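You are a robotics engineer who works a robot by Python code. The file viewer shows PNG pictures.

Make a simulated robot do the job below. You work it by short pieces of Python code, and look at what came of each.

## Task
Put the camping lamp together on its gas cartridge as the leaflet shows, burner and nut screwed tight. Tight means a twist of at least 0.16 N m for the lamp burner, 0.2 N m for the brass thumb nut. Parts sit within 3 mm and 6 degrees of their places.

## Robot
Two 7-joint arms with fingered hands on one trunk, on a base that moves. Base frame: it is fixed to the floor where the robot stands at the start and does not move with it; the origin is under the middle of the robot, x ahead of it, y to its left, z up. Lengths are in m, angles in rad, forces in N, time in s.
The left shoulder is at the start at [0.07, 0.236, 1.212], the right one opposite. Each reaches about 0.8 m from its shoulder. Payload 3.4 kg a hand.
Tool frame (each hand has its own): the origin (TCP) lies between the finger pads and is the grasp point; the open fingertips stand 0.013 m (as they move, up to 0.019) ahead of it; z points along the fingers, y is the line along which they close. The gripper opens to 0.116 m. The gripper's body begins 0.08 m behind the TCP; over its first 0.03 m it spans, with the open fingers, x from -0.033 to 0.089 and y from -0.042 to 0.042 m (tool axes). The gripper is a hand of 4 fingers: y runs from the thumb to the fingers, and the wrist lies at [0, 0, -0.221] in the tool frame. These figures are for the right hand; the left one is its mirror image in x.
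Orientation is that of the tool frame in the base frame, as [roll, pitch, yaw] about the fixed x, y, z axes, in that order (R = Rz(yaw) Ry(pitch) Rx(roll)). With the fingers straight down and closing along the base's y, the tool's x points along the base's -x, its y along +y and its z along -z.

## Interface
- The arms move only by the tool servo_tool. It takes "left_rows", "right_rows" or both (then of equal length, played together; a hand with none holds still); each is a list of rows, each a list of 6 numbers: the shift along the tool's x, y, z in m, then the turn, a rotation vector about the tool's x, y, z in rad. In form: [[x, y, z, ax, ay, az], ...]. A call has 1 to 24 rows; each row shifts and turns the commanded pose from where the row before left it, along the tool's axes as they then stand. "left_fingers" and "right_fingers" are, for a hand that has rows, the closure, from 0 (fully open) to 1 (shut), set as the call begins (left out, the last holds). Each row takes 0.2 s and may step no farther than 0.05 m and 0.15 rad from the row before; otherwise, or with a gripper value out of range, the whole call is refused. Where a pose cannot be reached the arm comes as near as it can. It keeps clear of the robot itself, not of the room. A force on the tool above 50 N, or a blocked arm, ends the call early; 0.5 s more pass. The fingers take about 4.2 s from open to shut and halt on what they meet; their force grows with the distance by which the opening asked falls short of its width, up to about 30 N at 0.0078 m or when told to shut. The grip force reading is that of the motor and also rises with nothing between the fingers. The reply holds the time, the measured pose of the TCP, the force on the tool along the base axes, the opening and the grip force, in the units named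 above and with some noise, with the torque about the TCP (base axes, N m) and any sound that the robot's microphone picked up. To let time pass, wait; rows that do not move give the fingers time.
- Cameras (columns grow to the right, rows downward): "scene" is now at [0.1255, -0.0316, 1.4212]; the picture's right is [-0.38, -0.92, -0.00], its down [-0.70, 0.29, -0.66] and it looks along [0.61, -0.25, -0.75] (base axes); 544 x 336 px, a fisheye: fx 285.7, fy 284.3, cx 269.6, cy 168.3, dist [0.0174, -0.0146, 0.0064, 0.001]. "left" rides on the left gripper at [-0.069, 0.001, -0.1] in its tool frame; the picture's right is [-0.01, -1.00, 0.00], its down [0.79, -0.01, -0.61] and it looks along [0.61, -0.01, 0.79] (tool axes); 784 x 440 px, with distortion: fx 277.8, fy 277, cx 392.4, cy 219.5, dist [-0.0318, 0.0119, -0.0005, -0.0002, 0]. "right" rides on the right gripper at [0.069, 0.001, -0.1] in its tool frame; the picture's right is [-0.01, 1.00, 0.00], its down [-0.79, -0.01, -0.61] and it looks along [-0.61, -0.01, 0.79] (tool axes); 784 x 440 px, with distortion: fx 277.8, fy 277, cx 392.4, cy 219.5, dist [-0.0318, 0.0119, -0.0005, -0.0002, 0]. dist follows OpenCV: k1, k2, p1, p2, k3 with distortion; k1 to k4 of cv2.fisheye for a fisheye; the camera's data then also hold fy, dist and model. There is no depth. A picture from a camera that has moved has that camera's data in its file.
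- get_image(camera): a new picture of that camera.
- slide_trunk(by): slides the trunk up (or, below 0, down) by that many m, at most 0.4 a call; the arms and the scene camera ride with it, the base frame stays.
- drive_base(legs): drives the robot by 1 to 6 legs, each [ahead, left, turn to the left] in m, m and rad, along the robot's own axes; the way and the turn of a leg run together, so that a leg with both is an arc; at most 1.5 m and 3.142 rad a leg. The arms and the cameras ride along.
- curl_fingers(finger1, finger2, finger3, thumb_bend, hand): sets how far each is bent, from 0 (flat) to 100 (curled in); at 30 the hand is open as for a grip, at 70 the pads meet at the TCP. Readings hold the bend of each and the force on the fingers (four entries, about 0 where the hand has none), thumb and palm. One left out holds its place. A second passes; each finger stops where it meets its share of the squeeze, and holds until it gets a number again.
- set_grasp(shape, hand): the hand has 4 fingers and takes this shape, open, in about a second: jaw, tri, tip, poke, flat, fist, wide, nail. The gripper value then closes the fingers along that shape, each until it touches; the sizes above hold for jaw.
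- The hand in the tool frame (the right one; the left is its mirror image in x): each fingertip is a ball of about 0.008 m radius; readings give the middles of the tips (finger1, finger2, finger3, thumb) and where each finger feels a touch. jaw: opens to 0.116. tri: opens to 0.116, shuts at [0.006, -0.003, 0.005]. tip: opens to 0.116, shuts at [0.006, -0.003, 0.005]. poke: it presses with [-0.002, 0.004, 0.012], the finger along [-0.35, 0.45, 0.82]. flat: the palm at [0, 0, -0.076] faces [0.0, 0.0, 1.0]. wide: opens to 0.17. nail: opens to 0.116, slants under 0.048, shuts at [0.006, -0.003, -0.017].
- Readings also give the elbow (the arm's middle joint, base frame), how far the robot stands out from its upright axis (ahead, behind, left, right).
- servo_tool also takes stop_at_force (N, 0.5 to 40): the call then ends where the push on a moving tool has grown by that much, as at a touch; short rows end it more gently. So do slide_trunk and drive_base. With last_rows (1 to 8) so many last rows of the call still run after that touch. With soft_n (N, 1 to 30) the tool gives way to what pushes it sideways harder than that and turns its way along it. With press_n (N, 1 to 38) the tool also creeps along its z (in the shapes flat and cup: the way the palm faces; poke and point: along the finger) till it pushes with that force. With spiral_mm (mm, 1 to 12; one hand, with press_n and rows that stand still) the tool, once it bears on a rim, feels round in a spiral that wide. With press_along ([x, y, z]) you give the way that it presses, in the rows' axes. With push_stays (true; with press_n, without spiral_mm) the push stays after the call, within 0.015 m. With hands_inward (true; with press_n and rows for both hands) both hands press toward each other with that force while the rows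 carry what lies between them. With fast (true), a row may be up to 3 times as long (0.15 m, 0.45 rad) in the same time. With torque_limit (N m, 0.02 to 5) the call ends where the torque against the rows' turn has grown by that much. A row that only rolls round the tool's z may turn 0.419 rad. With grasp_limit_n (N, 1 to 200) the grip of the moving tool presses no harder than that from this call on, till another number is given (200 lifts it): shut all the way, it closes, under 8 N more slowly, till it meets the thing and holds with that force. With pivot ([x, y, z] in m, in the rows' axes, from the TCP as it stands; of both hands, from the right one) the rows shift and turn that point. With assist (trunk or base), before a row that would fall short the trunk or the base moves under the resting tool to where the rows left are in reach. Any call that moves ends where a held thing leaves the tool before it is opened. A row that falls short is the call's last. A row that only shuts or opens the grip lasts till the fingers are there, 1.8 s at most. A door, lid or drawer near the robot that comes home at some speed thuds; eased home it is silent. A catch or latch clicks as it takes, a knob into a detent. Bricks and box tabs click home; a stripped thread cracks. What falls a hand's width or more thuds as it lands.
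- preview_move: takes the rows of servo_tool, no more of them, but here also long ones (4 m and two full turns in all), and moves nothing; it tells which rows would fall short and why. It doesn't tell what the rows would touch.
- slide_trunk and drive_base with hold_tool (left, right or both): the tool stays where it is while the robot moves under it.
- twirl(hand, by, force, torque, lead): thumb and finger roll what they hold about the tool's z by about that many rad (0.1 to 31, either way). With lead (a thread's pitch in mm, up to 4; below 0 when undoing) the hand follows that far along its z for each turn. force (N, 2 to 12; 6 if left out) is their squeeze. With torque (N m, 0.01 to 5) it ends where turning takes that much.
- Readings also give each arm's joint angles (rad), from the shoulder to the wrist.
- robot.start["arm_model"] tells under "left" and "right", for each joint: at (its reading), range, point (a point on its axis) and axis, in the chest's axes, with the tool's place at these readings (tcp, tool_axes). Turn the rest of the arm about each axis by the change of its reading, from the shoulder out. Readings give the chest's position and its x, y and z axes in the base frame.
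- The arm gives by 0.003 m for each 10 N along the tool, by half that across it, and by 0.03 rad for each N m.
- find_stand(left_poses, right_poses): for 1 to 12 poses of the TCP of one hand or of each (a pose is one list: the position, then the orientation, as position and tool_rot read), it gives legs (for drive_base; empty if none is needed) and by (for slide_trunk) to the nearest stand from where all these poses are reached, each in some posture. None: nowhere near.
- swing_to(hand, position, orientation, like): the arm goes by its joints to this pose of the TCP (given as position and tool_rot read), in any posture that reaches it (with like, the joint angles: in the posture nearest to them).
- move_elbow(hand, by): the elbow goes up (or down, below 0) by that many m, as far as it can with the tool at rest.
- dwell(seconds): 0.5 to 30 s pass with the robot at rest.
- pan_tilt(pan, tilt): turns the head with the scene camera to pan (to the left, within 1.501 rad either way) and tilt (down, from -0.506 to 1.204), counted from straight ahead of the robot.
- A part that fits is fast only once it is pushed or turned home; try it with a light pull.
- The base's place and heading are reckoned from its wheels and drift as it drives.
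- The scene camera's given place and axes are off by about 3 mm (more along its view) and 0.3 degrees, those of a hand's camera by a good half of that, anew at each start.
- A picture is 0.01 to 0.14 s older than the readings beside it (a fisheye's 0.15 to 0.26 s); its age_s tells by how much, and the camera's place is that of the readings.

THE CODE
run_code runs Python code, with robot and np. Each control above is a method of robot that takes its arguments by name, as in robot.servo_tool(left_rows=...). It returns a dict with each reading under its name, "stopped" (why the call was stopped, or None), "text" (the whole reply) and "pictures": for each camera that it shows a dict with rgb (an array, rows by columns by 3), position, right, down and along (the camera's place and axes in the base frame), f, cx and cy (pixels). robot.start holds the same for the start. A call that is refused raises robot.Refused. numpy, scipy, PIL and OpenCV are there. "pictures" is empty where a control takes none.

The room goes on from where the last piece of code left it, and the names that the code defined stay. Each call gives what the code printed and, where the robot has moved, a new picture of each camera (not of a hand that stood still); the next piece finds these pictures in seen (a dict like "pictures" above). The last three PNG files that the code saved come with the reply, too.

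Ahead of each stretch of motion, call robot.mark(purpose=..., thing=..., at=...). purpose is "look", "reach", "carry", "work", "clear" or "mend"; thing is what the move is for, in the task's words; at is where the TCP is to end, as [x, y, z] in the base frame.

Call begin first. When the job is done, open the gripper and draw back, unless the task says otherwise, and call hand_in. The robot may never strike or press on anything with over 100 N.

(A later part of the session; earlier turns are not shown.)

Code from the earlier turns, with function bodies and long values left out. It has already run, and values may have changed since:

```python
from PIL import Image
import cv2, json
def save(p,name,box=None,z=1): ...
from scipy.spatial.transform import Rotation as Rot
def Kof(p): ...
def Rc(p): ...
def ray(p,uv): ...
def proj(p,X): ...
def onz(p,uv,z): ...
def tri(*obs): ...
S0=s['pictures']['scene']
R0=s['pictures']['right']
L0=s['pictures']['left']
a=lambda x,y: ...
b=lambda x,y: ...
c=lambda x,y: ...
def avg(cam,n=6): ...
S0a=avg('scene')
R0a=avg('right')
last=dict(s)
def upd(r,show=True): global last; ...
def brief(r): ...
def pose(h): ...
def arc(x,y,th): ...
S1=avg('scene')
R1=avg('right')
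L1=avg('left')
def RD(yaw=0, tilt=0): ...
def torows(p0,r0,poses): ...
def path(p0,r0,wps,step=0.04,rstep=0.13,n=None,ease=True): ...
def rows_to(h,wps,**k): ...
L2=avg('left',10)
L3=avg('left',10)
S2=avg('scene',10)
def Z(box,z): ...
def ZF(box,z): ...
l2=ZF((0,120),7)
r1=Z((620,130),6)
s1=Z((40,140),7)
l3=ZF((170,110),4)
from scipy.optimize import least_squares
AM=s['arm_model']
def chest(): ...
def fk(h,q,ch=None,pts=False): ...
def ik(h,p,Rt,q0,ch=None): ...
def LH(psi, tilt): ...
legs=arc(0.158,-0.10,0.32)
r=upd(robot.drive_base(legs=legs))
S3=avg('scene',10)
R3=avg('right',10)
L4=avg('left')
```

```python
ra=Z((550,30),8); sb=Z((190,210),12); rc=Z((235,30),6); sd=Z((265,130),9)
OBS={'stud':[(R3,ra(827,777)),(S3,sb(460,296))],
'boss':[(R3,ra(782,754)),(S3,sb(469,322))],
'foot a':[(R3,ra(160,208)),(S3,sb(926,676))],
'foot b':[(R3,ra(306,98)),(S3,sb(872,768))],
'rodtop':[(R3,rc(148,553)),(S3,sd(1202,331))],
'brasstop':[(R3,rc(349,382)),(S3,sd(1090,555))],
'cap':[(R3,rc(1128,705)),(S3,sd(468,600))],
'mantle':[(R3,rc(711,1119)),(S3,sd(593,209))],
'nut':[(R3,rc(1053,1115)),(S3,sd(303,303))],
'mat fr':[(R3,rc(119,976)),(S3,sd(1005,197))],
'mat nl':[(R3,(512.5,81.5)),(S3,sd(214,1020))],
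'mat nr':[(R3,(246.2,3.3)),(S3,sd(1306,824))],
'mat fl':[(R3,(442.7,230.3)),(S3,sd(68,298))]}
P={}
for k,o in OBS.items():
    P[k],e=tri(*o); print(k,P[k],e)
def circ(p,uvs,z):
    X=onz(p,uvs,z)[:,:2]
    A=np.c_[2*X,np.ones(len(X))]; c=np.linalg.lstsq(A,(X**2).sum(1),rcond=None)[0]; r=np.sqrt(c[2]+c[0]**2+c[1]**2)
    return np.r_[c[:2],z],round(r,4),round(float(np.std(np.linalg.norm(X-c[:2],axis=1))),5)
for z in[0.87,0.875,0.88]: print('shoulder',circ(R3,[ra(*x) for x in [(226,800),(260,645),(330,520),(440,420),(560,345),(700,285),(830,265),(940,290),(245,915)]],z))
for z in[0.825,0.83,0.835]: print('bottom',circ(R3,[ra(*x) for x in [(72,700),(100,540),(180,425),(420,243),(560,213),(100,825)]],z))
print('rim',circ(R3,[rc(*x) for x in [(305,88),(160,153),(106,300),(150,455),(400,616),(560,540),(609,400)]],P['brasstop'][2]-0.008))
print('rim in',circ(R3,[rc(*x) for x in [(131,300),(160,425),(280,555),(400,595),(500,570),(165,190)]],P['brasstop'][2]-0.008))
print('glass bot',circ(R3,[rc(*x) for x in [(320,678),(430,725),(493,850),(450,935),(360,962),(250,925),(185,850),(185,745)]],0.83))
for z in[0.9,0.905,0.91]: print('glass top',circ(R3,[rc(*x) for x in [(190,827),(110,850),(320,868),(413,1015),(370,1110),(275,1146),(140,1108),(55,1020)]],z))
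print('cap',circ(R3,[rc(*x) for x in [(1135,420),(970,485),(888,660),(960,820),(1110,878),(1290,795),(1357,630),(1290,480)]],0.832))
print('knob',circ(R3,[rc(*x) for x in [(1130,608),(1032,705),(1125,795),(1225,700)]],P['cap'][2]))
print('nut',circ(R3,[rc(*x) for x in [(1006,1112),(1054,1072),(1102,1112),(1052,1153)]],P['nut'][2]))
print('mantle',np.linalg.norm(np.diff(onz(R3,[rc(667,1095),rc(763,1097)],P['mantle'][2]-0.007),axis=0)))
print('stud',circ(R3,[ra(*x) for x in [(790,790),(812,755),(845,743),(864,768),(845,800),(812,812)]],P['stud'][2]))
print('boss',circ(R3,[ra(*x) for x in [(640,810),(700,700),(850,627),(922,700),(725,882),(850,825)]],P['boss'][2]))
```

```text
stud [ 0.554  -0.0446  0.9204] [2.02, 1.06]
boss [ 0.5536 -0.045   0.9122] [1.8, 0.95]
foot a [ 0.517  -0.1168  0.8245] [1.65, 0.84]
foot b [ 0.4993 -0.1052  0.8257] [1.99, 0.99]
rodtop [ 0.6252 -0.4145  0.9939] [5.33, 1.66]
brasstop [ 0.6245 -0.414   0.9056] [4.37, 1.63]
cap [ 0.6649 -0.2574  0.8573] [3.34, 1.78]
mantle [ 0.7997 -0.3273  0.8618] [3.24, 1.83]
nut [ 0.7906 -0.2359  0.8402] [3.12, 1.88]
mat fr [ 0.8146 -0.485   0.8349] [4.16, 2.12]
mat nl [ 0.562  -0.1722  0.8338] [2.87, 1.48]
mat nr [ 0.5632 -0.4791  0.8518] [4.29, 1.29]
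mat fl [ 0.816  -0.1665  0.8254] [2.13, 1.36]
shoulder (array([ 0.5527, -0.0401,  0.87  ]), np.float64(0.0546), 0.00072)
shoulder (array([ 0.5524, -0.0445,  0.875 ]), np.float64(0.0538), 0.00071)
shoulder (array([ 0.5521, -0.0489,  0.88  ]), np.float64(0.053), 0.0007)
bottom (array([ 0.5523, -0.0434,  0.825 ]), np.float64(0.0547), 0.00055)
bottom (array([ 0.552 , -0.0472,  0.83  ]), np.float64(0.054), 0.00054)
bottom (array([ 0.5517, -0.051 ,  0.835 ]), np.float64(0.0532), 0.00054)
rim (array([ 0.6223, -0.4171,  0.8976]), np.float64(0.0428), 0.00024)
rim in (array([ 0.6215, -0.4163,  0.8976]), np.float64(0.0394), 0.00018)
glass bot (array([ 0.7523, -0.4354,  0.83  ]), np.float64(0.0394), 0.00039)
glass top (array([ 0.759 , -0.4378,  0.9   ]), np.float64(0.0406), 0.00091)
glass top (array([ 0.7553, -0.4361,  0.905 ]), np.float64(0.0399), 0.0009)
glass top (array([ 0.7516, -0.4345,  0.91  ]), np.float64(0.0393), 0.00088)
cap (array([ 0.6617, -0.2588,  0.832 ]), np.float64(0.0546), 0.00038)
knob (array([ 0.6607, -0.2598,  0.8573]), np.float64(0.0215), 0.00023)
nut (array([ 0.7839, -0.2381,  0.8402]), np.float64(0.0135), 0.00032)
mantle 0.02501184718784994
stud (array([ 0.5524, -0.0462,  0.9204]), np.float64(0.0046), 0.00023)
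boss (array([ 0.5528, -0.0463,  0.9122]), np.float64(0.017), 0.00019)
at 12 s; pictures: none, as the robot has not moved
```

```python
for p,cn,st in [(S0,'scene',0),(S0a,'scene',0),(R0,'right',0),(R0a,'right',0),(L0,'left',0),(S1,'scene',1),(S2,'scene',1),(R1,'right',1),(L1,'left',1),(L2,'left',1),(L3,'left',1),(S3,'scene',2),(R3,'right',2),(L4,'left',2)]:
    p['cam']=cn;p['st']=st
_avg=avg
def avg(cam,n=8):
    rs=[robot.get_image(camera=cam) for _ in range(n)]
    ps=[r['pictures'][cam] for r in rs]
    p=dict(ps[-1]); p['rgb']=np.mean([q['rgb'].astype(float) for q in ps],0).round().astype(np.uint8)
    for k in ['position','right','down','along']: p[k]=np.mean([q[k] for q in ps],0)
    p['sd']=(np.std([q['position'] for q in ps],0),np.std([q['along'] for q in ps],0))
    p['cam']=cam;p['st']=2
    return p
print(robot.get_image(camera='right').keys())
print(avg('right')['sd'],avg('scene')['sd'])
s2=Z((80,145),12); l1=Z((100,0),6)
OBS['rodtop']+=[(L2,l2(533,117)),(R1,r1(628,1004)),(S2,s2(580,250)),(S0a,a(991,305)),(R0a,b(305,797))]
OBS['brasstop']+=[(L2,l2(845,412)),(R1,r1(298,722)),(S2,s2(738,540))]
OBS['mantle']+=[(L2,l2(901,997)),(R1,r1(789,751)),(S1,s1(294,455)),(S0a,a(822,324)),(R0a,b(705,782))]
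OBS['nut']+=[(L3,l3(103,624)),(S1,s1(207,680)),(S0a,a(745,366)),(R0a,b(958,711))]
OBS['cap']+=[(R1,r1(980,324)),(S1,s1(434,741)),(S0a,a(809,428)),(R0a,b(933,496))]
OBS['mat nl']+=[(L1,l1(790,601)),(S1,s1(572,1106)),(S0a,a(763,549)),(R0a,b(1260,166))]
OBS['mat fl']+=[(S1,s1(101,815)),(S0a,a(679,382)),(R0a,b(1137,718))]
OBS['mat fr']+=[(L2,l2(279,1158)),(S2,s2(415,283))]
OBS['mat nr']+=[(S1,s1(990,355)),(R0a,b(118,192))]
OBS['stud']+=[(S0a,Z((30,40),6)(1037,836)),(L1,l1(443,1143))]
CAL={c:np.zeros(6) for c in('scene','right','left')}; STD={0:np.zeros(6),1:np.zeros(6),2:np.zeros(6)}
def cor(p,cal=None,std=None):
    cal=(cal or CAL)[p['cam']]; sd_=(std or STD)[p['st']]
    R=Rc(p); q=dict(p); pos=p['position']+R@cal[:3]; R=R@Rot.from_rotvec(cal[3:]).as_matrix()
    Rs=Rot.from_rotvec(sd_[3:]).as_matrix(); o=np.array([0.15,-0.05,0]); q['position']=o+Rs@(pos-o)+sd_[:3]; R=Rs@R
    q['right'],q['down'],q['along']=R.T; return q
EXTRA=[]
def BA(show=True):
    names=list(OBS); 
    for k in names:
        if k not in P: P[k]=tri(*[(cor(p),uv) for p,uv in OBS[k]])[0]
    cams=list(CAL)
    def unpack(x): return {c:x[6*i:6*i+6] for i,c in enumerate(cams)},{0:x[18:24],1:x[24:30],2:np.zeros(6)},dict(zip(names,x[30:].reshape(-1,3)))
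    byp={}
    for k in names:
        for p,uv in OBS[k]: byp.setdefault(id(p),(p,[],[])); byp[id(p)][1].append(k); byp[id(p)][2].append(uv)
    def f(x):
        cal,std,X=unpack(x); res=[]
        for p,ks,uvs in byp.values(): res.append(((proj(cor(p,cal,std),np.array([X[k] for k in ks]))-np.array(uvs))/(0.35 if p['st']==2 else 0.5)).ravel())
        for c in cams: res.append(cal[c]/(np.r_[.003,.003,.005,.005,.005,.005]*(1 if c=='scene' else .6)))
        for i in(0,1): res.append(std[i]/np.r_[.01,.01,.0005,.001,.001,.02])
        for e in EXTRA: res.append(e(cal,X))
        return np.concatenate(res)
    x0=np.r_[np.concatenate([CAL[c] for c in cams]),STD[0],STD[1],np.concatenate([P[k] for k in names])]
    o=least_squares(f,x0,loss='soft_l1',x_scale=0.003)
    cal,std,X=unpack(o.x); CAL.update(cal); STD.update(std); P.update(X)
    C=np.sqrt(np.diag(np.linalg.inv(o.jac.T@o.jac)))
    if show:
        for i,c in enumerate(cams): print(c,CAL[c],'+-',C[6*i:6*i+6])
        print(STD)
        for i,k in enumerate(names): print(k,P[k],'+-',C[30+3*i:33+3*i],[round(float(np.linalg.norm(proj(cor(p),P[k])-uv)),1) for p,uv in OBS[k]])
BA()
```

```text
dict_keys(['stopped', 'text', 'taken', 'pictures'])
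(array([0., 0., 0.]), array([0., 0., 0.])) (array([0., 0., 0.]), array([0., 0., 0.]))
scene [ 0.0001  0.0004  0.0017 -0.0068  0.0065  0.0086] +- [0.002  0.0019 0.0024 0.0028 0.0028 0.0023]
right [-0.0002  0.      0.0021 -0.002   0.0014 -0.0027] +- [0.0016 0.0015 0.0022 0.0024 0.0022 0.0024]
left [-0.0001  0.0009 -0.0009 -0.0009  0.0005  0.001 ] +- [0.0014 0.0018 0.0021 0.0026 0.0019 0.0022]
{0: array([ 0.0002,  0.0025,  0.    ,  0.    ,  0.    , -0.0045]), 1: array([ 0.0031,  0.0019,  0.0001, -0.0001, -0.0001, -0.0072]), 2: array([0., 0., 0., 0., 0., 0.])}
stud [ 0.5533 -0.0459  0.9184] +- [0.0017 0.0015 0.0023] [0.1, 0.1, 0.2, 0.2]
boss [ 0.553  -0.0465  0.9106] +- [0.0017 0.0016 0.0023] [0.1, 0.2]
foot a [ 0.5168 -0.1171  0.8208] +- [0.0018 0.0018 0.0031] [0.2, 0.6]
foot b [ 0.4988 -0.1053  0.8216] +- [0.0017 0.0016 0.0027] [0.1, 0.2]
rodtop [ 0.6293 -0.4208  0.9812] +- [0.002  0.0019 0.0022] [0.2, 0.3, 0.4, 0.2, 0.4, 1.4, 0.4]
brasstop [ 0.6284 -0.4205  0.8903] +- [0.0021 0.002  0.0024] [0.4, 0.2, 0.8, 0.3, 0.3]
cap [ 0.6629 -0.2588  0.8554] +- [0.0021 0.0017 0.0024] [0.3, 0.1, 0.2, 0.4, 0.4, 0.1]
mantle [ 0.7909 -0.328   0.867 ] +- [0.0023 0.002  0.0023] [0.1, 0.2, 0.1, 0.3, 0.2, 0.3, 0.0]
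nut [ 0.784  -0.2383  0.8438] +- [0.0022 0.0018 0.0023] [0.5, 0.3, 0.0, 0.2, 0.3, 0.2]
mat fr [ 0.8128 -0.4875  0.8303] +- [0.0025 0.0024 0.0026] [0.2, 0.2, 0.3, 0.2]
mat nl [ 0.5612 -0.1731  0.8295] +- [0.0018 0.0015 0.0025] [0.2, 0.1, 0.3, 0.4, 0.7, 0.2]
mat nr [ 0.5659 -0.4908  0.8287] +- [0.0022 0.0022 0.0029] [0.1, 0.2, 0.4, 0.2]
mat fl [ 0.8083 -0.17    0.8301] +- [0.0026 0.0019 0.0028] [0.2, 0.1, 0.5, 0.7, 0.5]
at 12 s; pictures: none, as the robot has not moved
```

```python
R3c=cor(R3)
for z in[0.875,0.88]: print('shoulder',circ(R3c,[ra(*x) for x in [(226,800),(260,645),(330,520),(440,420),(560,345),(700,285),(830,265),(940,290),(245,915)]],z))
for z in[0.88,0.885]:print('rim',circ(R3c,[rc(*x) for x in [(305,88),(160,153),(106,300),(150,455),(400,616),(560,540),(609,400)]],z))
print('rim in',circ(R3c,[rc(*x) for x in [(131,300),(160,425),(280,555),(400,595),(500,570),(165,190)]],0.882))
print('glass bot',circ(R3c,[rc(*x) for x in [(320,678),(430,725),(493,850),(450,935),(360,962),(250,925),(185,850),(185,745)]],0.83))
print('glass top',circ(R3c,[rc(*x) for x in [(190,827),(110,850),(320,868),(413,1015),(370,1110),(275,1146),(140,1108),(55,1020)]],0.908))
robot.mark(purpose='reach',thing='lamp burner',at=[0.629,-0.421,0.92])
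r=upd(robot.set_grasp(shape='tip',hand='right')); print(r['right_fingertips'],r['right_bend'])
psi=-1.13; Rl=LH(psi,0.15); dl=np.array([np.cos(psi),np.sin(psi),0])
CART=np.array([0.5532,-0.0462,0.858])
pre=CART-0.085*dl+[0,0,0.025]
lrows=rows_to('left',[([0.47,0.2,0.95],LH(-0.7,0.45)),(pre,Rl)],step=0.045,rstep=0.135)
print(len(lrows),robot.preview_move(left_rows=lrows)['text'])
q=np.array(last['left_joint angles'])
for p_,r_ in path(*pose('left'),[([0.47,0.2,0.95],LH(-0.7,0.45)),(pre,Rl)],step=0.045,rstep=0.135):
    q,e=ik('left',p_,r_,q); J=fk('left',q,None,True)[2]; print(p_,q.round(2),round(e,3),J[3],J[5])
```

```text
shoulder (array([ 0.5534, -0.0458,  0.875 ]), np.float64(0.0535), 0.0007)
shoulder (array([ 0.553 , -0.0501,  0.88  ]), np.float64(0.0527), 0.00069)
rim (array([ 0.6293, -0.4209,  0.88  ]), np.float64(0.0451), 0.00026)
rim (array([ 0.6278, -0.4196,  0.885 ]), np.float64(0.0444), 0.00026)
rim in (array([ 0.6279, -0.4196,  0.882 ]), np.float64(0.0412), 0.00019)
glass bot (array([ 0.7539, -0.4342,  0.83  ]), np.float64(0.0393), 0.0004)
glass top (array([ 0.7544, -0.4339,  0.908 ]), np.float64(0.0394), 0.0009)
t 12.9 stopped: None {}
  L [0.3864 0.652  1.1415] [-3.14  -0.003 -2.024] F [0.7, -0.8, 0.9] T [-0.04, 0.0, -0.03] gap 0.1688 grip 0.2 ff [0.0, 0.0, 0.0, 0.0, 0.0, 0.0] q [1.979, 1.133, -1.566, 0.546, -1.806, 1.911, -1.347]
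  R [ 0.5964 -0.3207  1.1071] [ 3.141 -0.002 -2.871] F [0.0, 0.6, 0.6] T [-0.02, -0.01, -0.04] gap 0.1158 grip 0.0 ff [0.1, 0.0, 0.0, 0.1, 0.0, 0.0] q [0.002, 2.007, 0.222, 2.135, -1.086, 1.513, 2.171]
[[0.0182, 0.0665, 0.0045], [-0.0192, 0.0661, 0.0053], [-0.0187, -0.0654, 0.0064], [0.019, -0.0663, 0.0044]] [30.0, 30.0, 30.0, 30.0]
21 left hand would fall short: row 17, 18, 19, 20, 21 (row 17: joint 3, 7 at its end (1 is at the shoulder); short by 0.03 m and 0.087 rad; another posture of the arm reaches the last pose; with assist the robot looks for a place from which the rows are in reach)
left fingertips at the last pose, as now bent (base frame): [[0.597, 0.082, 0.903], [0.595, 0.087, 0.865], [0.423, 0.006, 0.864], [0.428, 0.001, 0.902]]
[0.387  0.6415 1.1366] [ 1.97  1.25 -1.55  0.78 -1.75  1.9  -1.28] 0.0 [0.1948 0.4196 1.2556] [0.3782 0.6406 1.3578]
[0.3888 0.6194 1.1266] [ 1.95  1.42 -1.54  1.07 -1.66  1.85 -1.23] 0.0 [0.1523 0.4239 1.2378] [0.3622 0.6166 1.3463]
[0.3913 0.596  1.1161] [ 1.93  1.55 -1.54  1.29 -1.58  1.77 -1.23] 0.0 [0.1193 0.4219 1.2244] [0.3469 0.5931 1.333 ]
[0.3945 0.5714 1.1052] [ 1.92  1.66 -1.56  1.47 -1.52  1.67 -1.25] 0.0 [0.0914 0.4164 1.2131] [0.3328 0.5703 1.3178]
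[0.3984 0.5457 1.094 ] [ 1.92  1.76 -1.58  1.63 -1.47  1.57 -1.3 ] 0.0 [0.0672 0.4088 1.203 ] [0.32   0.5481 1.301 ]
[0.4028 0.5188 1.0824] [ 1.92  1.85 -1.62  1.77 -1.43  1.47 -1.36] 0.0 [0.0462 0.3997 1.1936] [0.3087 0.5266 1.2827]
[0.4078 0.491  1.0706] [ 1.92  1.93 -1.66  1.89 -1.4   1.36 -1.43] 0.0 [0.0283 0.3898 1.1847] [0.2991 0.5058 1.2629]
[0.4133 0.4622 1.0584] [ 1.93  2.   -1.72  2.   -1.37  1.26 -1.52] 0.0 [0.0133 0.3798 1.1763] [0.2915 0.4856 1.2418]
[0.4192 0.4325 1.0459] [ 1.93  2.06 -1.78  2.09 -1.35  1.16 -1.63] 0.0 [0.0012 0.3702 1.1686] [0.2861 0.4659 1.2196]
[0.4255 0.402  1.0332] [ 1.94  2.11 -1.86  2.17 -1.33  1.05 -1.74] 0.0 [-0.0078  0.3618  1.1616] [0.2829 0.4466 1.1966]
[0.4321 0.3708 1.0202] [ 1.94  2.14 -1.95  2.24 -1.32  0.95 -1.87] 0.0 [-0.0136  0.3556  1.1556] [0.2821 0.4276 1.1728]
[0.4391 0.3388 1.007 ] [ 1.95  2.16 -2.05  2.28 -1.3   0.85 -2.01] 0.0 [-0.0157  0.3522  1.1506] [0.2838 0.4088 1.1484]
[0.4462 0.3063 0.9935] [ 1.97  2.15 -2.17  2.32 -1.28  0.76 -2.16] 0.0 [-0.0137  0.3526  1.1461] [0.288  0.3899 1.1238]
[0.4536 0.2732 0.98  ] [ 2.    2.13 -2.31  2.33 -1.26  0.67 -2.33] 0.0 [-0.0069  0.3568  1.1415] [0.2947 0.3709 1.0991]
[0.4611 0.2396 0.9662] [ 2.07  2.08 -2.47  2.33 -1.22  0.58 -2.51] 0.0 [0.0055 0.3642 1.1356] [0.3038 0.3515 1.0745]
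[0.4687 0.2056 0.9523] [ 2.    1.9  -2.57  2.31 -0.95  0.39 -2.85] 0.0 [0.0367 0.39   1.1591] [0.3154 0.3316 1.0503]
[0.4778 0.1678 0.937 ] [ 1.91  1.64 -2.57  2.31 -0.73  0.22 -3.  ] 0.108 [0.0916 0.4153 1.1871] [0.3358 0.3032 1.0433]
[0.4885 0.1285 0.9214] [-0.38  1.06 -0.22  2.14 -1.02  0.55 -3.  ] 0.001 [0.0742 0.371  1.0723] [0.3572 0.2928 0.9905]
[0.4997 0.0894 0.906 ] [-0.26  0.79 -0.29  2.02 -1.2   0.75 -3.  ] 0.0 [0.0877 0.3262 1.0134] [0.3823 0.269  0.9604]
[0.5112 0.0502 0.8907] [-0.24  0.28 -0.11  1.89 -1.56  1.18 -3.  ] 0.014 [0.1069 0.2101 0.9488] [0.4096 0.2422 0.9333]
[0.5169 0.0307 0.883 ] [-0.2   0.26 -0.16  1.84 -1.57  1.19 -3.  ] 0.053 [0.1206 0.2064 0.9455] [0.4241 0.227  0.9257]
at 13 s; pictures: scene
```

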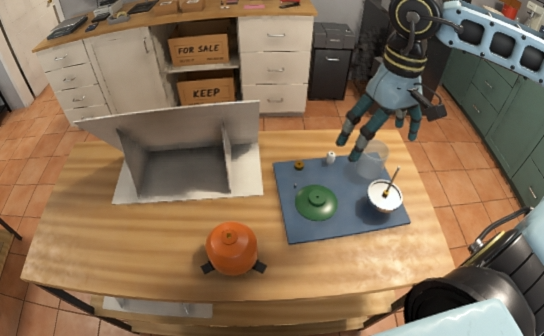

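```python
pre=CART-0.115*dl+[0,0,0.06]
qg,e=ik('left',pre,Rl,np.array([-0.15,0.35,-0.4,1.84,1.57,-1.19,0.1])); print(qg,e)
q0=np.array(last['left_joint angles'])
for t in np.linspace(0,1,15):
    p_,r_,J=fk('left',q0+(qg-q0)*t,None,True); print(round(t,2),p_,r_.apply([0,0,1]),J[3],J[5])
```

```text
[-0.223   0.3967 -0.1312  1.9304  1.7288 -1.1634  0.1387] 2.1960528040236278e-05
0.0 [0.3825 0.6538 1.1408] [ 0.0035 -0.0049 -1.    ] [0.2236 0.412  1.2679] [0.3818 0.6549 1.3621]
0.07 [0.5009 0.6136 1.1207] [ 0.2623 -0.0505 -0.9637] [0.2431 0.4094 1.2526] [0.4429 0.6248 1.3341]
0.14 [0.6033 0.5436 1.1094] [ 0.4891 -0.2063 -0.8475] [0.2604 0.4056 1.2329] [0.4951 0.5893 1.2971]
0.21 [0.6802 0.4615 1.1108] [ 0.6495 -0.3982 -0.6477] [0.2745 0.4006 1.2091] [0.5365 0.5497 1.2542]
0.29 [0.7313 0.3874 1.1231] [ 0.7462 -0.5423 -0.386 ] [0.2844 0.394  1.182 ] [0.5661 0.5075 1.2086]
0.36 [0.7625 0.3361 1.1377] [ 0.807  -0.5793 -0.1149] [0.2896 0.3858 1.1525] [0.5839 0.4644 1.1631]
0.43 [0.7814 0.3117 1.1414] [ 0.8613 -0.499   0.0954] [0.2894 0.3759 1.1217] [0.5907 0.4222 1.1202]
0.5 [0.7917 0.3066 1.1226] [ 0.9208 -0.3436  0.1847] [0.2837 0.3643 1.0906] [0.5878 0.3826 1.0817]
0.57 [0.7923 0.3057 1.0776] [ 0.9734 -0.1877  0.1312] [0.2723 0.3508 1.0603] [0.5768 0.3473 1.0485]
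0.64 [0.7793 0.2938 1.0132] [ 0.9937 -0.1063 -0.0346] [0.2553 0.3358 1.0322] [0.5593 0.3173 1.0208]
0.71 [0.7493 0.2616 0.9454] [ 0.9601 -0.1434 -0.2399] [0.2332 0.3191 1.0072] [0.5367 0.2933 0.9985]
0.79 [0.7023 0.2103 0.8927] [ 0.8684 -0.2955 -0.3982] [0.2063 0.3011 0.9864] [0.51   0.2756 0.9809]
0.86 [0.6422 0.1499 0.8692] [ 0.733  -0.5159 -0.4433] [0.1756 0.2818 0.9707] [0.4799 0.264  0.9674]
0.93 [0.5746 0.0948 0.8794] [ 0.5777 -0.7362 -0.3526] [0.142  0.2617 0.961 ] [0.4467 0.2577 0.9575]
1.0 [0.5041 0.0578 0.918 ] [ 0.4219 -0.8943 -0.1494] [0.1064 0.2409 0.9578] [0.4107 0.2558 0.9512]
at 13 s; pictures: none, as the robot has not moved
```

```python
def rodr(ax,an):
    K=np.array([[0,-ax[2],ax[1]],[ax[2],0,-ax[0]],[-ax[1],ax[0],0]]); return np.eye(3)+np.sin(an)*K+(1-np.cos(an))*K@K
AMn={h:(np.array(AM[h]['axis'])/np.linalg.norm(AM[h]['axis'],axis=1)[:,None],np.array(AM[h]['point']),np.array(AM[h]['at']),np.array(AM[h]['tcp']),np.array(AM[h]['tool_axes']).T) for h in AM}
def fkq(h,q,ch):
    ax,pt,at,tcp,ta=AMn[h]; R=np.eye(3);t=np.zeros(3)
    for i in range(7):
        Ri=rodr(ax[i],q[i]-at[i]); t=t+R@(pt[i]-Ri@pt[i]); R=R@Ri
    return ch[0]+ch[1]@(R@tcp+t),ch[1]@R@ta
pre=CART-0.085*dl+[0,0,0.025]
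qg,e=ik('left',pre,Rl,np.array([-0.15,0.35,-0.4,1.84,1.57,-1.19,0.1]))
ch=chest(); T=np.linspace(0,1,22)
def bez(x): 
    c=[q0,x[:7],x[7:14],x[14:],qg]; from math import comb
    return sum(comb(4,i)*(T**i*(1-T)**(4-i))[:,None]*c[i] for i in range(5))
def f(x):
    Q=bez(x); F=[fkq('left',q,ch) for q in Q]; Pp=np.array([x[0] for x in F]); Rr=np.array([x[1] for x in F])
    return np.r_[np.diff(Pp,axis=0).ravel()*8,np.diff(Rr,axis=0).ravel()*0.8,np.diff(Q,axis=0).ravel()*0.5,np.maximum(Pp[:,0]-0.55,0)*10,np.maximum(0.883-Pp[:,2],0)*10]
o=least_squares(f,np.concatenate([q0+(qg-q0)*k for k in(.25,.5,.75)]),max_nfev=40)
Q=bez(o.x); prev=None
for q in Q:
    p_,r_,J=fk('left',q,None,True); print(p_,r_.apply([0,0,1]).round(2),q.round(2),J[3].round(2),None if prev is None else (round(np.linalg.norm(p_-prev[0]),3),round((prev[1].inv()*r_).magnitude(),3))); prev=(p_,r_)
wp=[fk('left',q) for q in Q[2:-1]]+[(pre,Rl)]
lrows=rows_to('left',wp,step=0.048,rstep=0.145)
print(len(lrows),robot.preview_move(left_rows=lrows[:24])['text'])
```

```text
[0.3825 0.6538 1.1408] [ 0. -0. -1.] [ 1.98  1.13 -1.57  0.55 -1.81  1.91 -1.35] [0.22 0.41 1.27] None
[0.3938 0.6167 1.125 ] [ 0.08 -0.15 -0.99] [ 1.91  1.24 -1.52  0.72 -1.62  1.95 -1.05] [0.2  0.42 1.25] (np.float64(0.042), 0.23)
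[0.3994 0.5845 1.1066] [ 0.13 -0.27 -0.95] [ 1.81  1.33 -1.47  0.86 -1.44  1.94 -0.79] [0.18 0.42 1.24] (np.float64(0.038), 0.205)
[0.4032 0.5549 1.0864] [ 0.17 -0.37 -0.91] [ 1.69  1.41 -1.43  1.   -1.27  1.89 -0.56] [0.16 0.42 1.22] (np.float64(0.036), 0.196)
[0.407  0.5259 1.0661] [ 0.21 -0.46 -0.86] [ 1.55  1.49 -1.39  1.12 -1.11  1.81 -0.36] [0.14 0.42 1.22] (np.float64(0.036), 0.195)
[0.4118 0.4962 1.0474] [ 0.25 -0.54 -0.8 ] [ 1.4   1.55 -1.35  1.23 -0.96  1.7  -0.18] [0.12 0.42 1.21] (np.float64(0.035), 0.196)
[0.4181 0.4653 1.031 ] [ 0.3  -0.6  -0.74] [ 1.24  1.61 -1.31  1.34 -0.81  1.57 -0.03] [0.11 0.42 1.21] (np.float64(0.036), 0.2)
[0.4261 0.4332 1.0172] [ 0.36 -0.66 -0.66] [ 1.08  1.66 -1.27  1.45 -0.65  1.43  0.09] [0.09 0.42 1.22] (np.float64(0.036), 0.205)
[0.4357 0.4002 1.0056] [ 0.42 -0.7  -0.58] [ 0.92  1.7  -1.23  1.56 -0.5   1.29  0.19] [0.09 0.42 1.22] (np.float64(0.036), 0.21)
[0.4464 0.3668 0.9956] [ 0.48 -0.72 -0.5 ] [ 0.77  1.72 -1.19  1.67 -0.34  1.14  0.27] [0.09 0.41 1.23] (np.float64(0.036), 0.217)
[0.4576 0.3338 0.9861] [ 0.54 -0.72 -0.42] [ 0.63  1.73 -1.15  1.78 -0.17  0.99  0.33] [0.09 0.41 1.23] (np.float64(0.036), 0.223)
[0.4684 0.3017 0.9763] [ 0.61 -0.71 -0.36] [ 0.49  1.73 -1.11  1.88 -0.    0.84  0.37] [0.09 0.42 1.23] (np.float64(0.035), 0.228)
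[0.478  0.2706 0.9654] [ 0.67 -0.67 -0.32] [ 0.37  1.71 -1.06  1.99  0.17  0.69  0.39] [0.1  0.42 1.23] (np.float64(0.034), 0.231)
[0.4855 0.2402 0.9532] [ 0.71 -0.63 -0.3 ] [ 0.26  1.68 -1.    2.08  0.35  0.54  0.4 ] [0.1  0.42 1.22] (np.float64(0.034), 0.231)
[0.4908 0.2101 0.9402] [ 0.74 -0.59 -0.31] [ 0.16  1.62 -0.94  2.16  0.53  0.39  0.39] [0.11 0.42 1.2 ] (np.float64(0.033), 0.227)
[0.4942 0.1799 0.9272] [ 0.75 -0.56 -0.34] [ 0.08  1.54 -0.87  2.22  0.71  0.23  0.37] [0.11 0.42 1.18] (np.float64(0.033), 0.22)
[0.4967 0.1498 0.9155] [ 0.74 -0.56 -0.39] [ 0.01  1.43 -0.79  2.26  0.89  0.07  0.34] [0.11 0.41 1.15] (np.float64(0.032), 0.212)
[0.5003 0.1211 0.9061] [ 0.7  -0.57 -0.42] [-0.05  1.29 -0.7   2.27  1.07 -0.11  0.29] [0.11 0.4  1.12] (np.float64(0.03), 0.206)
[0.5061 0.0951 0.8992] [ 0.65 -0.62 -0.44] [-0.09  1.11 -0.6   2.23  1.24 -0.32  0.24] [0.11 0.38 1.07] (np.float64(0.027), 0.207)
[0.5141 0.0733 0.8939] [ 0.58 -0.69 -0.43] [-0.13  0.89 -0.49  2.15  1.41 -0.54  0.18] [0.11 0.35 1.03] (np.float64(0.024), 0.223)
[0.5205 0.0543 0.8886] [ 0.51 -0.79 -0.35] [-0.16  0.64 -0.36  2.01  1.56 -0.81  0.12] [0.11 0.3  0.98] (np.float64(0.021), 0.266)
[0.5169 0.0307 0.883 ] [ 0.42 -0.89 -0.15] [-0.18  0.33 -0.22  1.8   1.69 -1.12  0.05] [0.12 0.22 0.95] (np.float64(0.025), 0.348)
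34 every row is in reach
left fingertips at the last pose, as now bent (base frame): [[0.515, 0.153, 1.015], [0.535, 0.185, 1.007], [0.454, 0.191, 0.835], [0.436, 0.159, 0.844]]
at 13 s; pictures: scene
```

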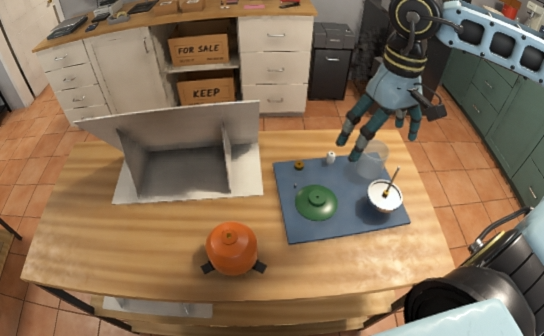

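```python
HP=np.array([[x,y,-0.013] for x in(-.019,.019) for y in(-.094,.094)]+[[-0.089,0,-0.1]])
def f(x):
    Q=bez(x); F=[fkq('left',q,ch) for q in Q]; Pp=np.array([x[0] for x in F]); Rr=np.array([x[1] for x in F])
    W=Pp[:,None]+np.einsum('nij,kj->nki',Rr,HP); zmin=np.interp(T,[0,0.8,1],[0.90,0.90,0.862])
    return np.r_[np.diff(Pp,axis=0).ravel()*7,np.diff(Rr,axis=0).ravel()*1.3,np.diff(Q,axis=0).ravel()*0.5,np.maximum(W[:,:,0]-0.61,0).ravel()*10,np.maximum(zmin[:,None]-W[:,:,2],0).ravel()*20,np.maximum(Q[:,1]-1.4,0)]
o=least_squares(f,o.x,max_nfev=40)
Q=bez(o.x); prev=None
for q in Q:
    p_,r_,J=fk('left',q,None,True); W=p_+r_.apply(HP); print(p_,r_.apply([0,0,1]).round(2),q.round(2),W[:,2].min().round(3),W[:,0].max().round(3),None if prev is None else (round(np.linalg.norm(p_-prev[0]),3),round((prev[1].inv()*r_).magnitude(),3))); prev=(p_,r_)
wp=[fk('left',q) for q in Q[2:-1]]+[(pre,Rl)]
lpath=path(*pose('left'),wp,step=0.048,rstep=0.145)
print(len(lpath),robot.preview_move(left_rows=rows_to('left',wp,n=24,ease=False))['text'])
```

```text
[0.3825 0.6538 1.1408] [ 0. -0. -1.] [ 1.98  1.13 -1.57  0.55 -1.81  1.91 -1.35] 1.153 0.475 None
[0.3965 0.6013 1.1288] [-0.03 -0.16 -0.99] [ 1.95  1.19 -1.61  0.73 -1.62  2.01 -1.02] 1.137 0.492 (np.float64(0.056), 0.219)
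[0.4022 0.557  1.1127] [-0.08 -0.28 -0.96] [ 1.91  1.23 -1.65  0.86 -1.45  2.06 -0.71] 1.116 0.499 (np.float64(0.047), 0.211)
[0.4058 0.5191 1.0941] [-0.11 -0.4  -0.91] [ 1.86  1.27 -1.68  0.97 -1.28  2.07 -0.44] 1.087 0.501 (np.float64(0.042), 0.205)
[0.4101 0.4848 1.074 ] [-0.12 -0.5  -0.86] [ 1.8   1.3  -1.7   1.06 -1.13  2.03 -0.2 ] 1.056 0.507 (np.float64(0.04), 0.202)
[0.4161 0.4516 1.0538] [-0.11 -0.6  -0.79] [ 1.72  1.32 -1.71  1.13 -0.98  1.97  0.02] 1.024 0.511 (np.float64(0.039), 0.202)
[0.4239 0.418  1.0349] [-0.08 -0.7  -0.71] [ 1.63  1.35 -1.71  1.21 -0.84  1.88  0.21] 0.994 0.514 (np.float64(0.039), 0.204)
[0.4331 0.3831 1.0187] [-0.03 -0.79 -0.62] [ 1.53  1.37 -1.71  1.28 -0.7   1.77  0.37] 0.965 0.516 (np.float64(0.04), 0.209)
[0.4431 0.3469 1.0062] [ 0.04 -0.86 -0.51] [ 1.42  1.4  -1.69  1.37 -0.55  1.64  0.51] 0.941 0.517 (np.float64(0.04), 0.215)
[0.4536 0.3098 0.9983] [ 0.12 -0.91 -0.39] [ 1.3   1.41 -1.66  1.47 -0.41  1.51  0.63] 0.921 0.516 (np.float64(0.039), 0.222)
[0.4644 0.2725 0.9949] [ 0.21 -0.94 -0.27] [ 1.17  1.43 -1.62  1.58 -0.27  1.36  0.73] 0.909 0.513 (np.float64(0.039), 0.228)
[0.4752 0.236  0.9952] [ 0.31 -0.94 -0.15] [ 1.04  1.44 -1.56  1.69 -0.12  1.2   0.8 ] 0.903 0.51 (np.float64(0.038), 0.233)
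[0.4858 0.201  0.9974] [ 0.41 -0.91 -0.05] [ 0.9   1.44 -1.5   1.82  0.04  1.04  0.84] 0.903 0.506 (np.float64(0.037), 0.235)
[0.4956 0.1678 0.9993] [ 0.51 -0.86  0.02] [ 0.75  1.43 -1.42  1.94  0.2   0.87  0.86] 0.904 0.511 (np.float64(0.035), 0.234)
[0.5038 0.1361 0.9985] [ 0.6  -0.8   0.04] [ 0.61  1.4  -1.32  2.06  0.37  0.68  0.86] 0.902 0.53 (np.float64(0.033), 0.228)
[0.5094 0.1057 0.9935] [ 0.67 -0.74  0.01] [ 0.46  1.35 -1.21  2.17  0.54  0.49  0.83] 0.901 0.545 (np.float64(0.031), 0.217)
[0.5122 0.077  0.9841] [ 0.71 -0.71 -0.06] [ 0.32  1.28 -1.09  2.25  0.72  0.28  0.78] 0.899 0.557 (np.float64(0.03), 0.203)
[0.5134 0.0519 0.9705] [ 0.71 -0.69 -0.16] [ 0.19  1.18 -0.95  2.3   0.9   0.06  0.69] 0.896 0.567 (np.float64(0.029), 0.188)
[0.5153 0.0335 0.9532] [ 0.67 -0.7  -0.26] [ 0.07  1.04 -0.79  2.29  1.09 -0.19  0.58] 0.89 0.577 (np.float64(0.025), 0.178)
[0.5197 0.0253 0.932 ] [ 0.6  -0.73 -0.33] [-0.03  0.85 -0.62  2.22  1.29 -0.46  0.44] 0.882 0.589 (np.float64(0.023), 0.176)
[0.5235 0.0273 0.9074] [ 0.51 -0.8  -0.33] [-0.12  0.62 -0.43  2.06  1.49 -0.77  0.26] 0.874 0.598 (np.float64(0.025), 0.202)
[0.5169 0.0307 0.883 ] [ 0.42 -0.89 -0.15] [-0.18  0.33 -0.22  1.8   1.69 -1.12  0.05] 0.866 0.598 (np.float64(0.025), 0.297)
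33 every row is in reach
left fingertips at the last pose, as now bent (base frame): [[0.598, 0.082, 0.903], [0.595, 0.087, 0.865], [0.424, 0.006, 0.865], [0.428, 0.001, 0.902]]
at 13 s; pictures: scene
```

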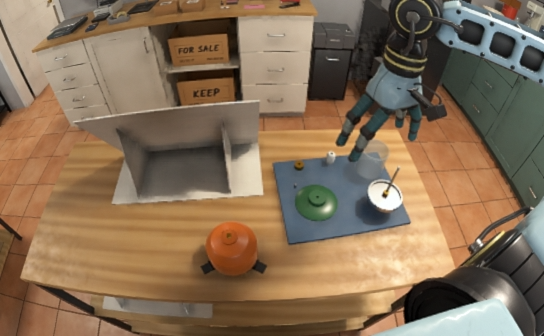

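```python
PIN=np.array([0.006,-0.003,0.005])
Rr=RD(3.0); tgt=np.array([0.629,-0.4207,1.0])-Rr.apply(PIN)
lrows=torows(*pose('left'),lpath[:22])
rrows=rows_to('right',[(tgt,Rr)],n=22)
print(np.abs(np.array(rrows)[:,5]).max())
pv=robot.preview_move(left_rows=lrows,right_rows=rrows)['text'];print(pv)
assert 'every row' in pv
robot.mark(purpose='reach',thing='lamp burner and gas cartridge',at=list(map(float,tgt)))
r=upd(robot.servo_tool(left_rows=lrows,right_rows=rrows,right_fingers=0.78)); print(r['right_fingertips'],r['right_bend'])
R4=avg('right');L5=avg('left');S4=avg('scene')
save(R4,'a.png',None,2)
```

```text
0.1299717436695529
every row is in reach
left fingertips at the last pose, as now bent (base frame): [[0.497, 0.157, 1.093], [0.527, 0.178, 1.084], [0.491, 0.144, 0.9], [0.462, 0.122, 0.912]]
right fingertips at the last pose, as now bent (base frame): [[0.631, -0.491, 1.0], [0.594, -0.485, 1.0], [0.612, -0.355, 1.0], [0.65, -0.36, 1.0]]
t 18.8 stopped: None {"left joints allow a turn about the tool's z of": [3.84, -2.443], "right joints allow a turn about the tool's z of": [4.189, -2.094]}
  L [0.502  0.1382 0.9965] [1.533 0.265 0.619] F [-0.1, -0.1, 0.4] T [-0.01, -0.04, -0.01] gap 0.1688 grip 0.1 ff [0.0, 0.1, 0.1, 0.0, 0.0, 0.0] q [1.349, 1.389, -2.124, 2.049, 0.545, 0.768, 0.707]
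  R [ 0.6217 -0.4229  1.0059] [ 3.139  0.003 -0.143] F [0.2, -1.0, 0.5] T [0.02, 0.0, 0.0] gap 0.0253 grip 0.1 ff [0.1, 0.0, 0.1, 0.0, 0.1, 0.1] q [0.433, 1.836, -0.525, 2.033, -1.389, 1.396, -0.834]
[[0.0191, 0.0213, 0.0049], [-0.019, 0.021, 0.005], [-0.0195, -0.0212, 0.0058], [0.0186, -0.0211, 0.0052]] [61.0, 61.0, 61.0, 61.0]
at 19 s; pictures: scene, right, left, a.png
```

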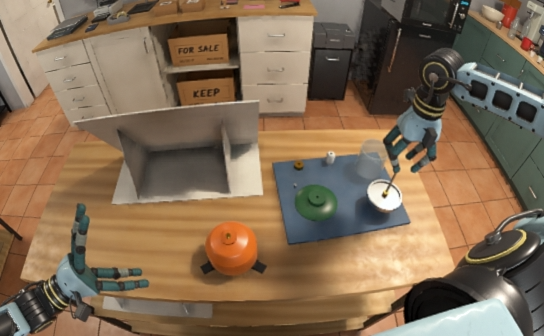

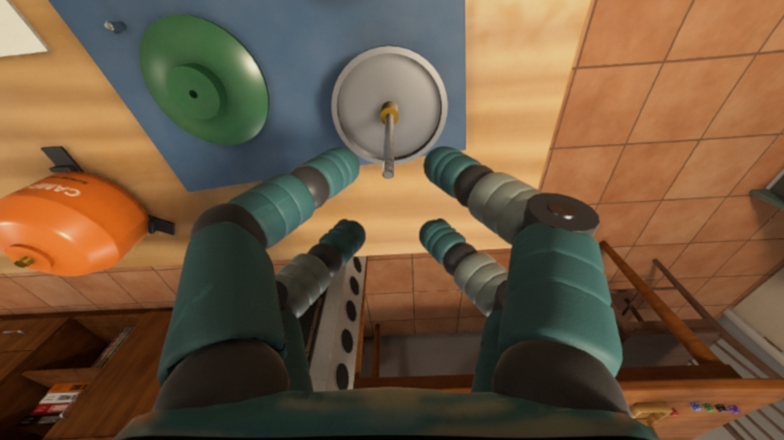

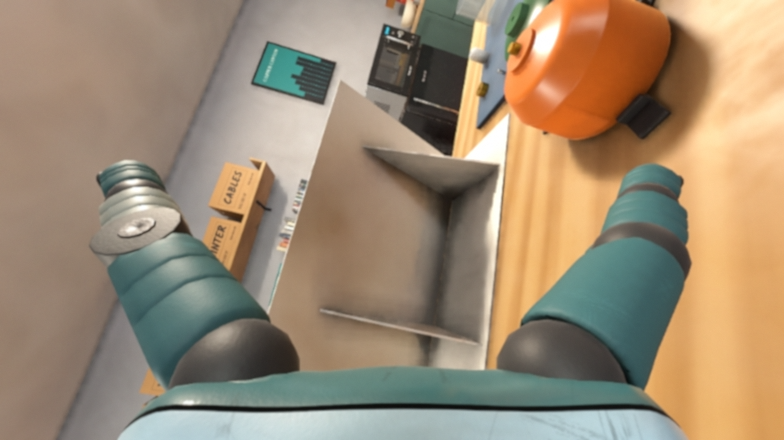

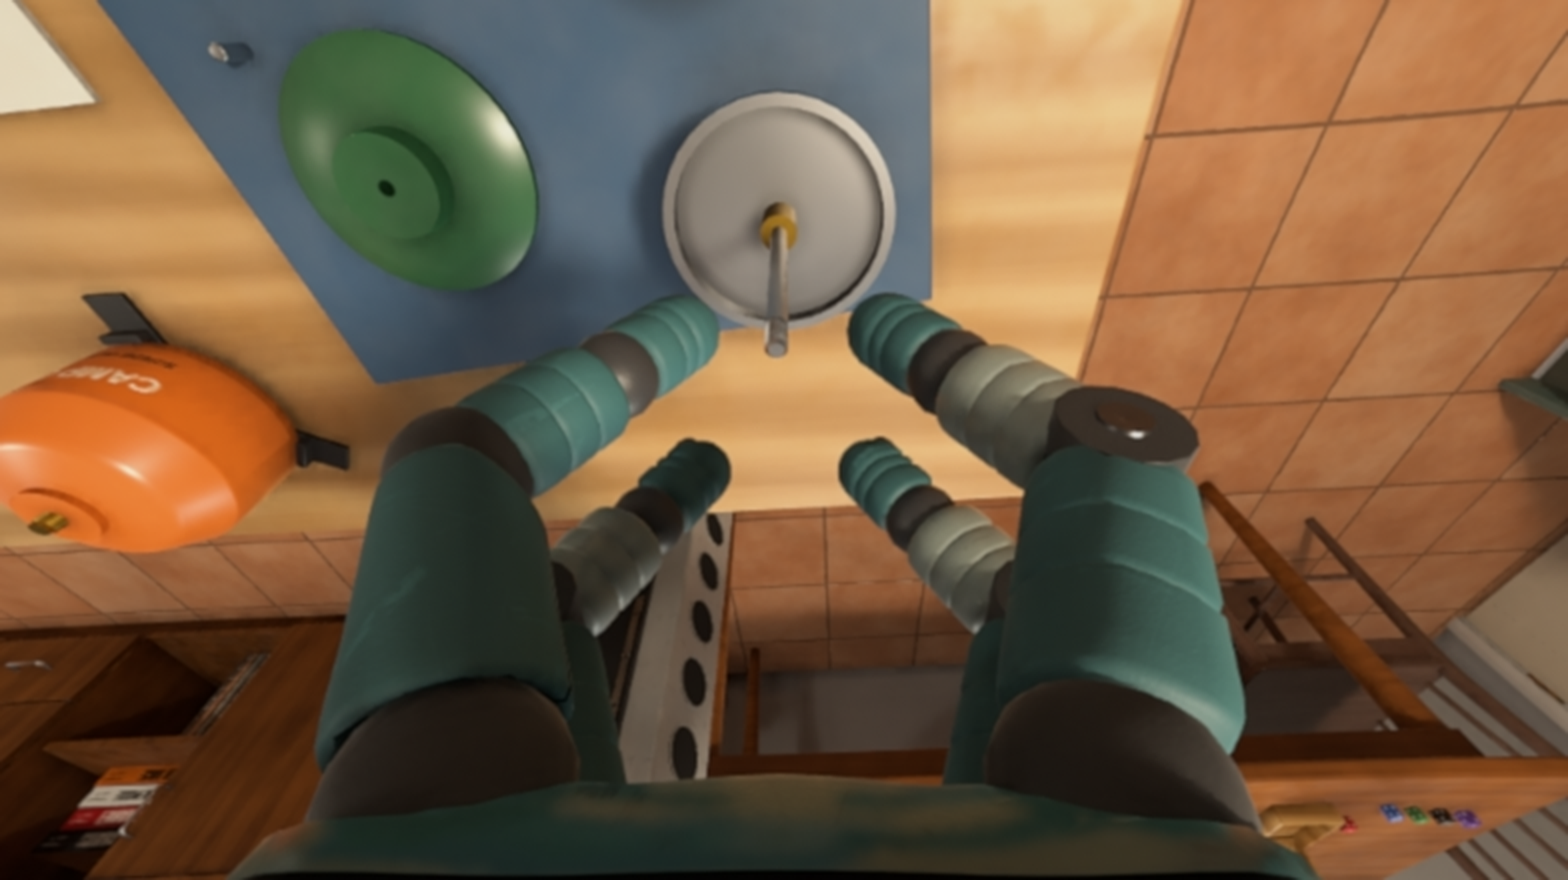

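```python
def tiles(items,name,half=14,z=12,cols=4):
    # items: (picture, uv, label): crops centred on uv with ticks; centre of each tile is uv exactly
    out=[]
    for p,uv,lab in items:
        n=2*half*z; M=np.array([[1/z,0,uv[0]-(n/2)/z],[0,1/z,uv[1]-(n/2)/z]])
        im=cv2.warpAffine(p['rgb'],M,(n,n),flags=cv2.INTER_CUBIC|cv2.WARP_INVERSE_MAP)
        c=n//2
        for d in[(1,0),(-1,0),(0,1),(0,-1)]: cv2.line(im,(c+d[0]*4,c+d[1]*4),(c+d[0]*14,c+d[1]*14),(255,0,255),1)
        cv2.putText(im,lab,(4,16),0,0.5,(255,0,0),1); out.append(im)
    while len(out)%cols: out.append(np.zeros_like(out[0]))
    Image.fromarray(np.vstack([np.hstack(out[i:i+cols]) for i in range(0,len(out),cols)])).save(name)
    def back(x,y):
        i=int(y//n)*cols+int(x//n); p,uv,lab=items[i]; return lab,p,(uv[0]+(x%n-n/2)/z,uv[1]+(y%n-n/2)/z)
    return back
def pred(p,ks): return [(p,proj(cor(p),P[k]),k) for k in ks]
bk=tiles(pred(R4,['rodtop','brasstop','cap','stud','mat nl','mat nr','foot a'])+pred(L5,['stud','nut','mantle','cap','boss']),'a.png')
def add(*pts):
    for x,y in pts:
        k,p,uv=bk(x,y); OBS.setdefault(k,[]).append((p,uv))
save(L5,'b.png',(460,0,700,160),6)
```

```text
at 19 s; pictures: a.png, b.png
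```

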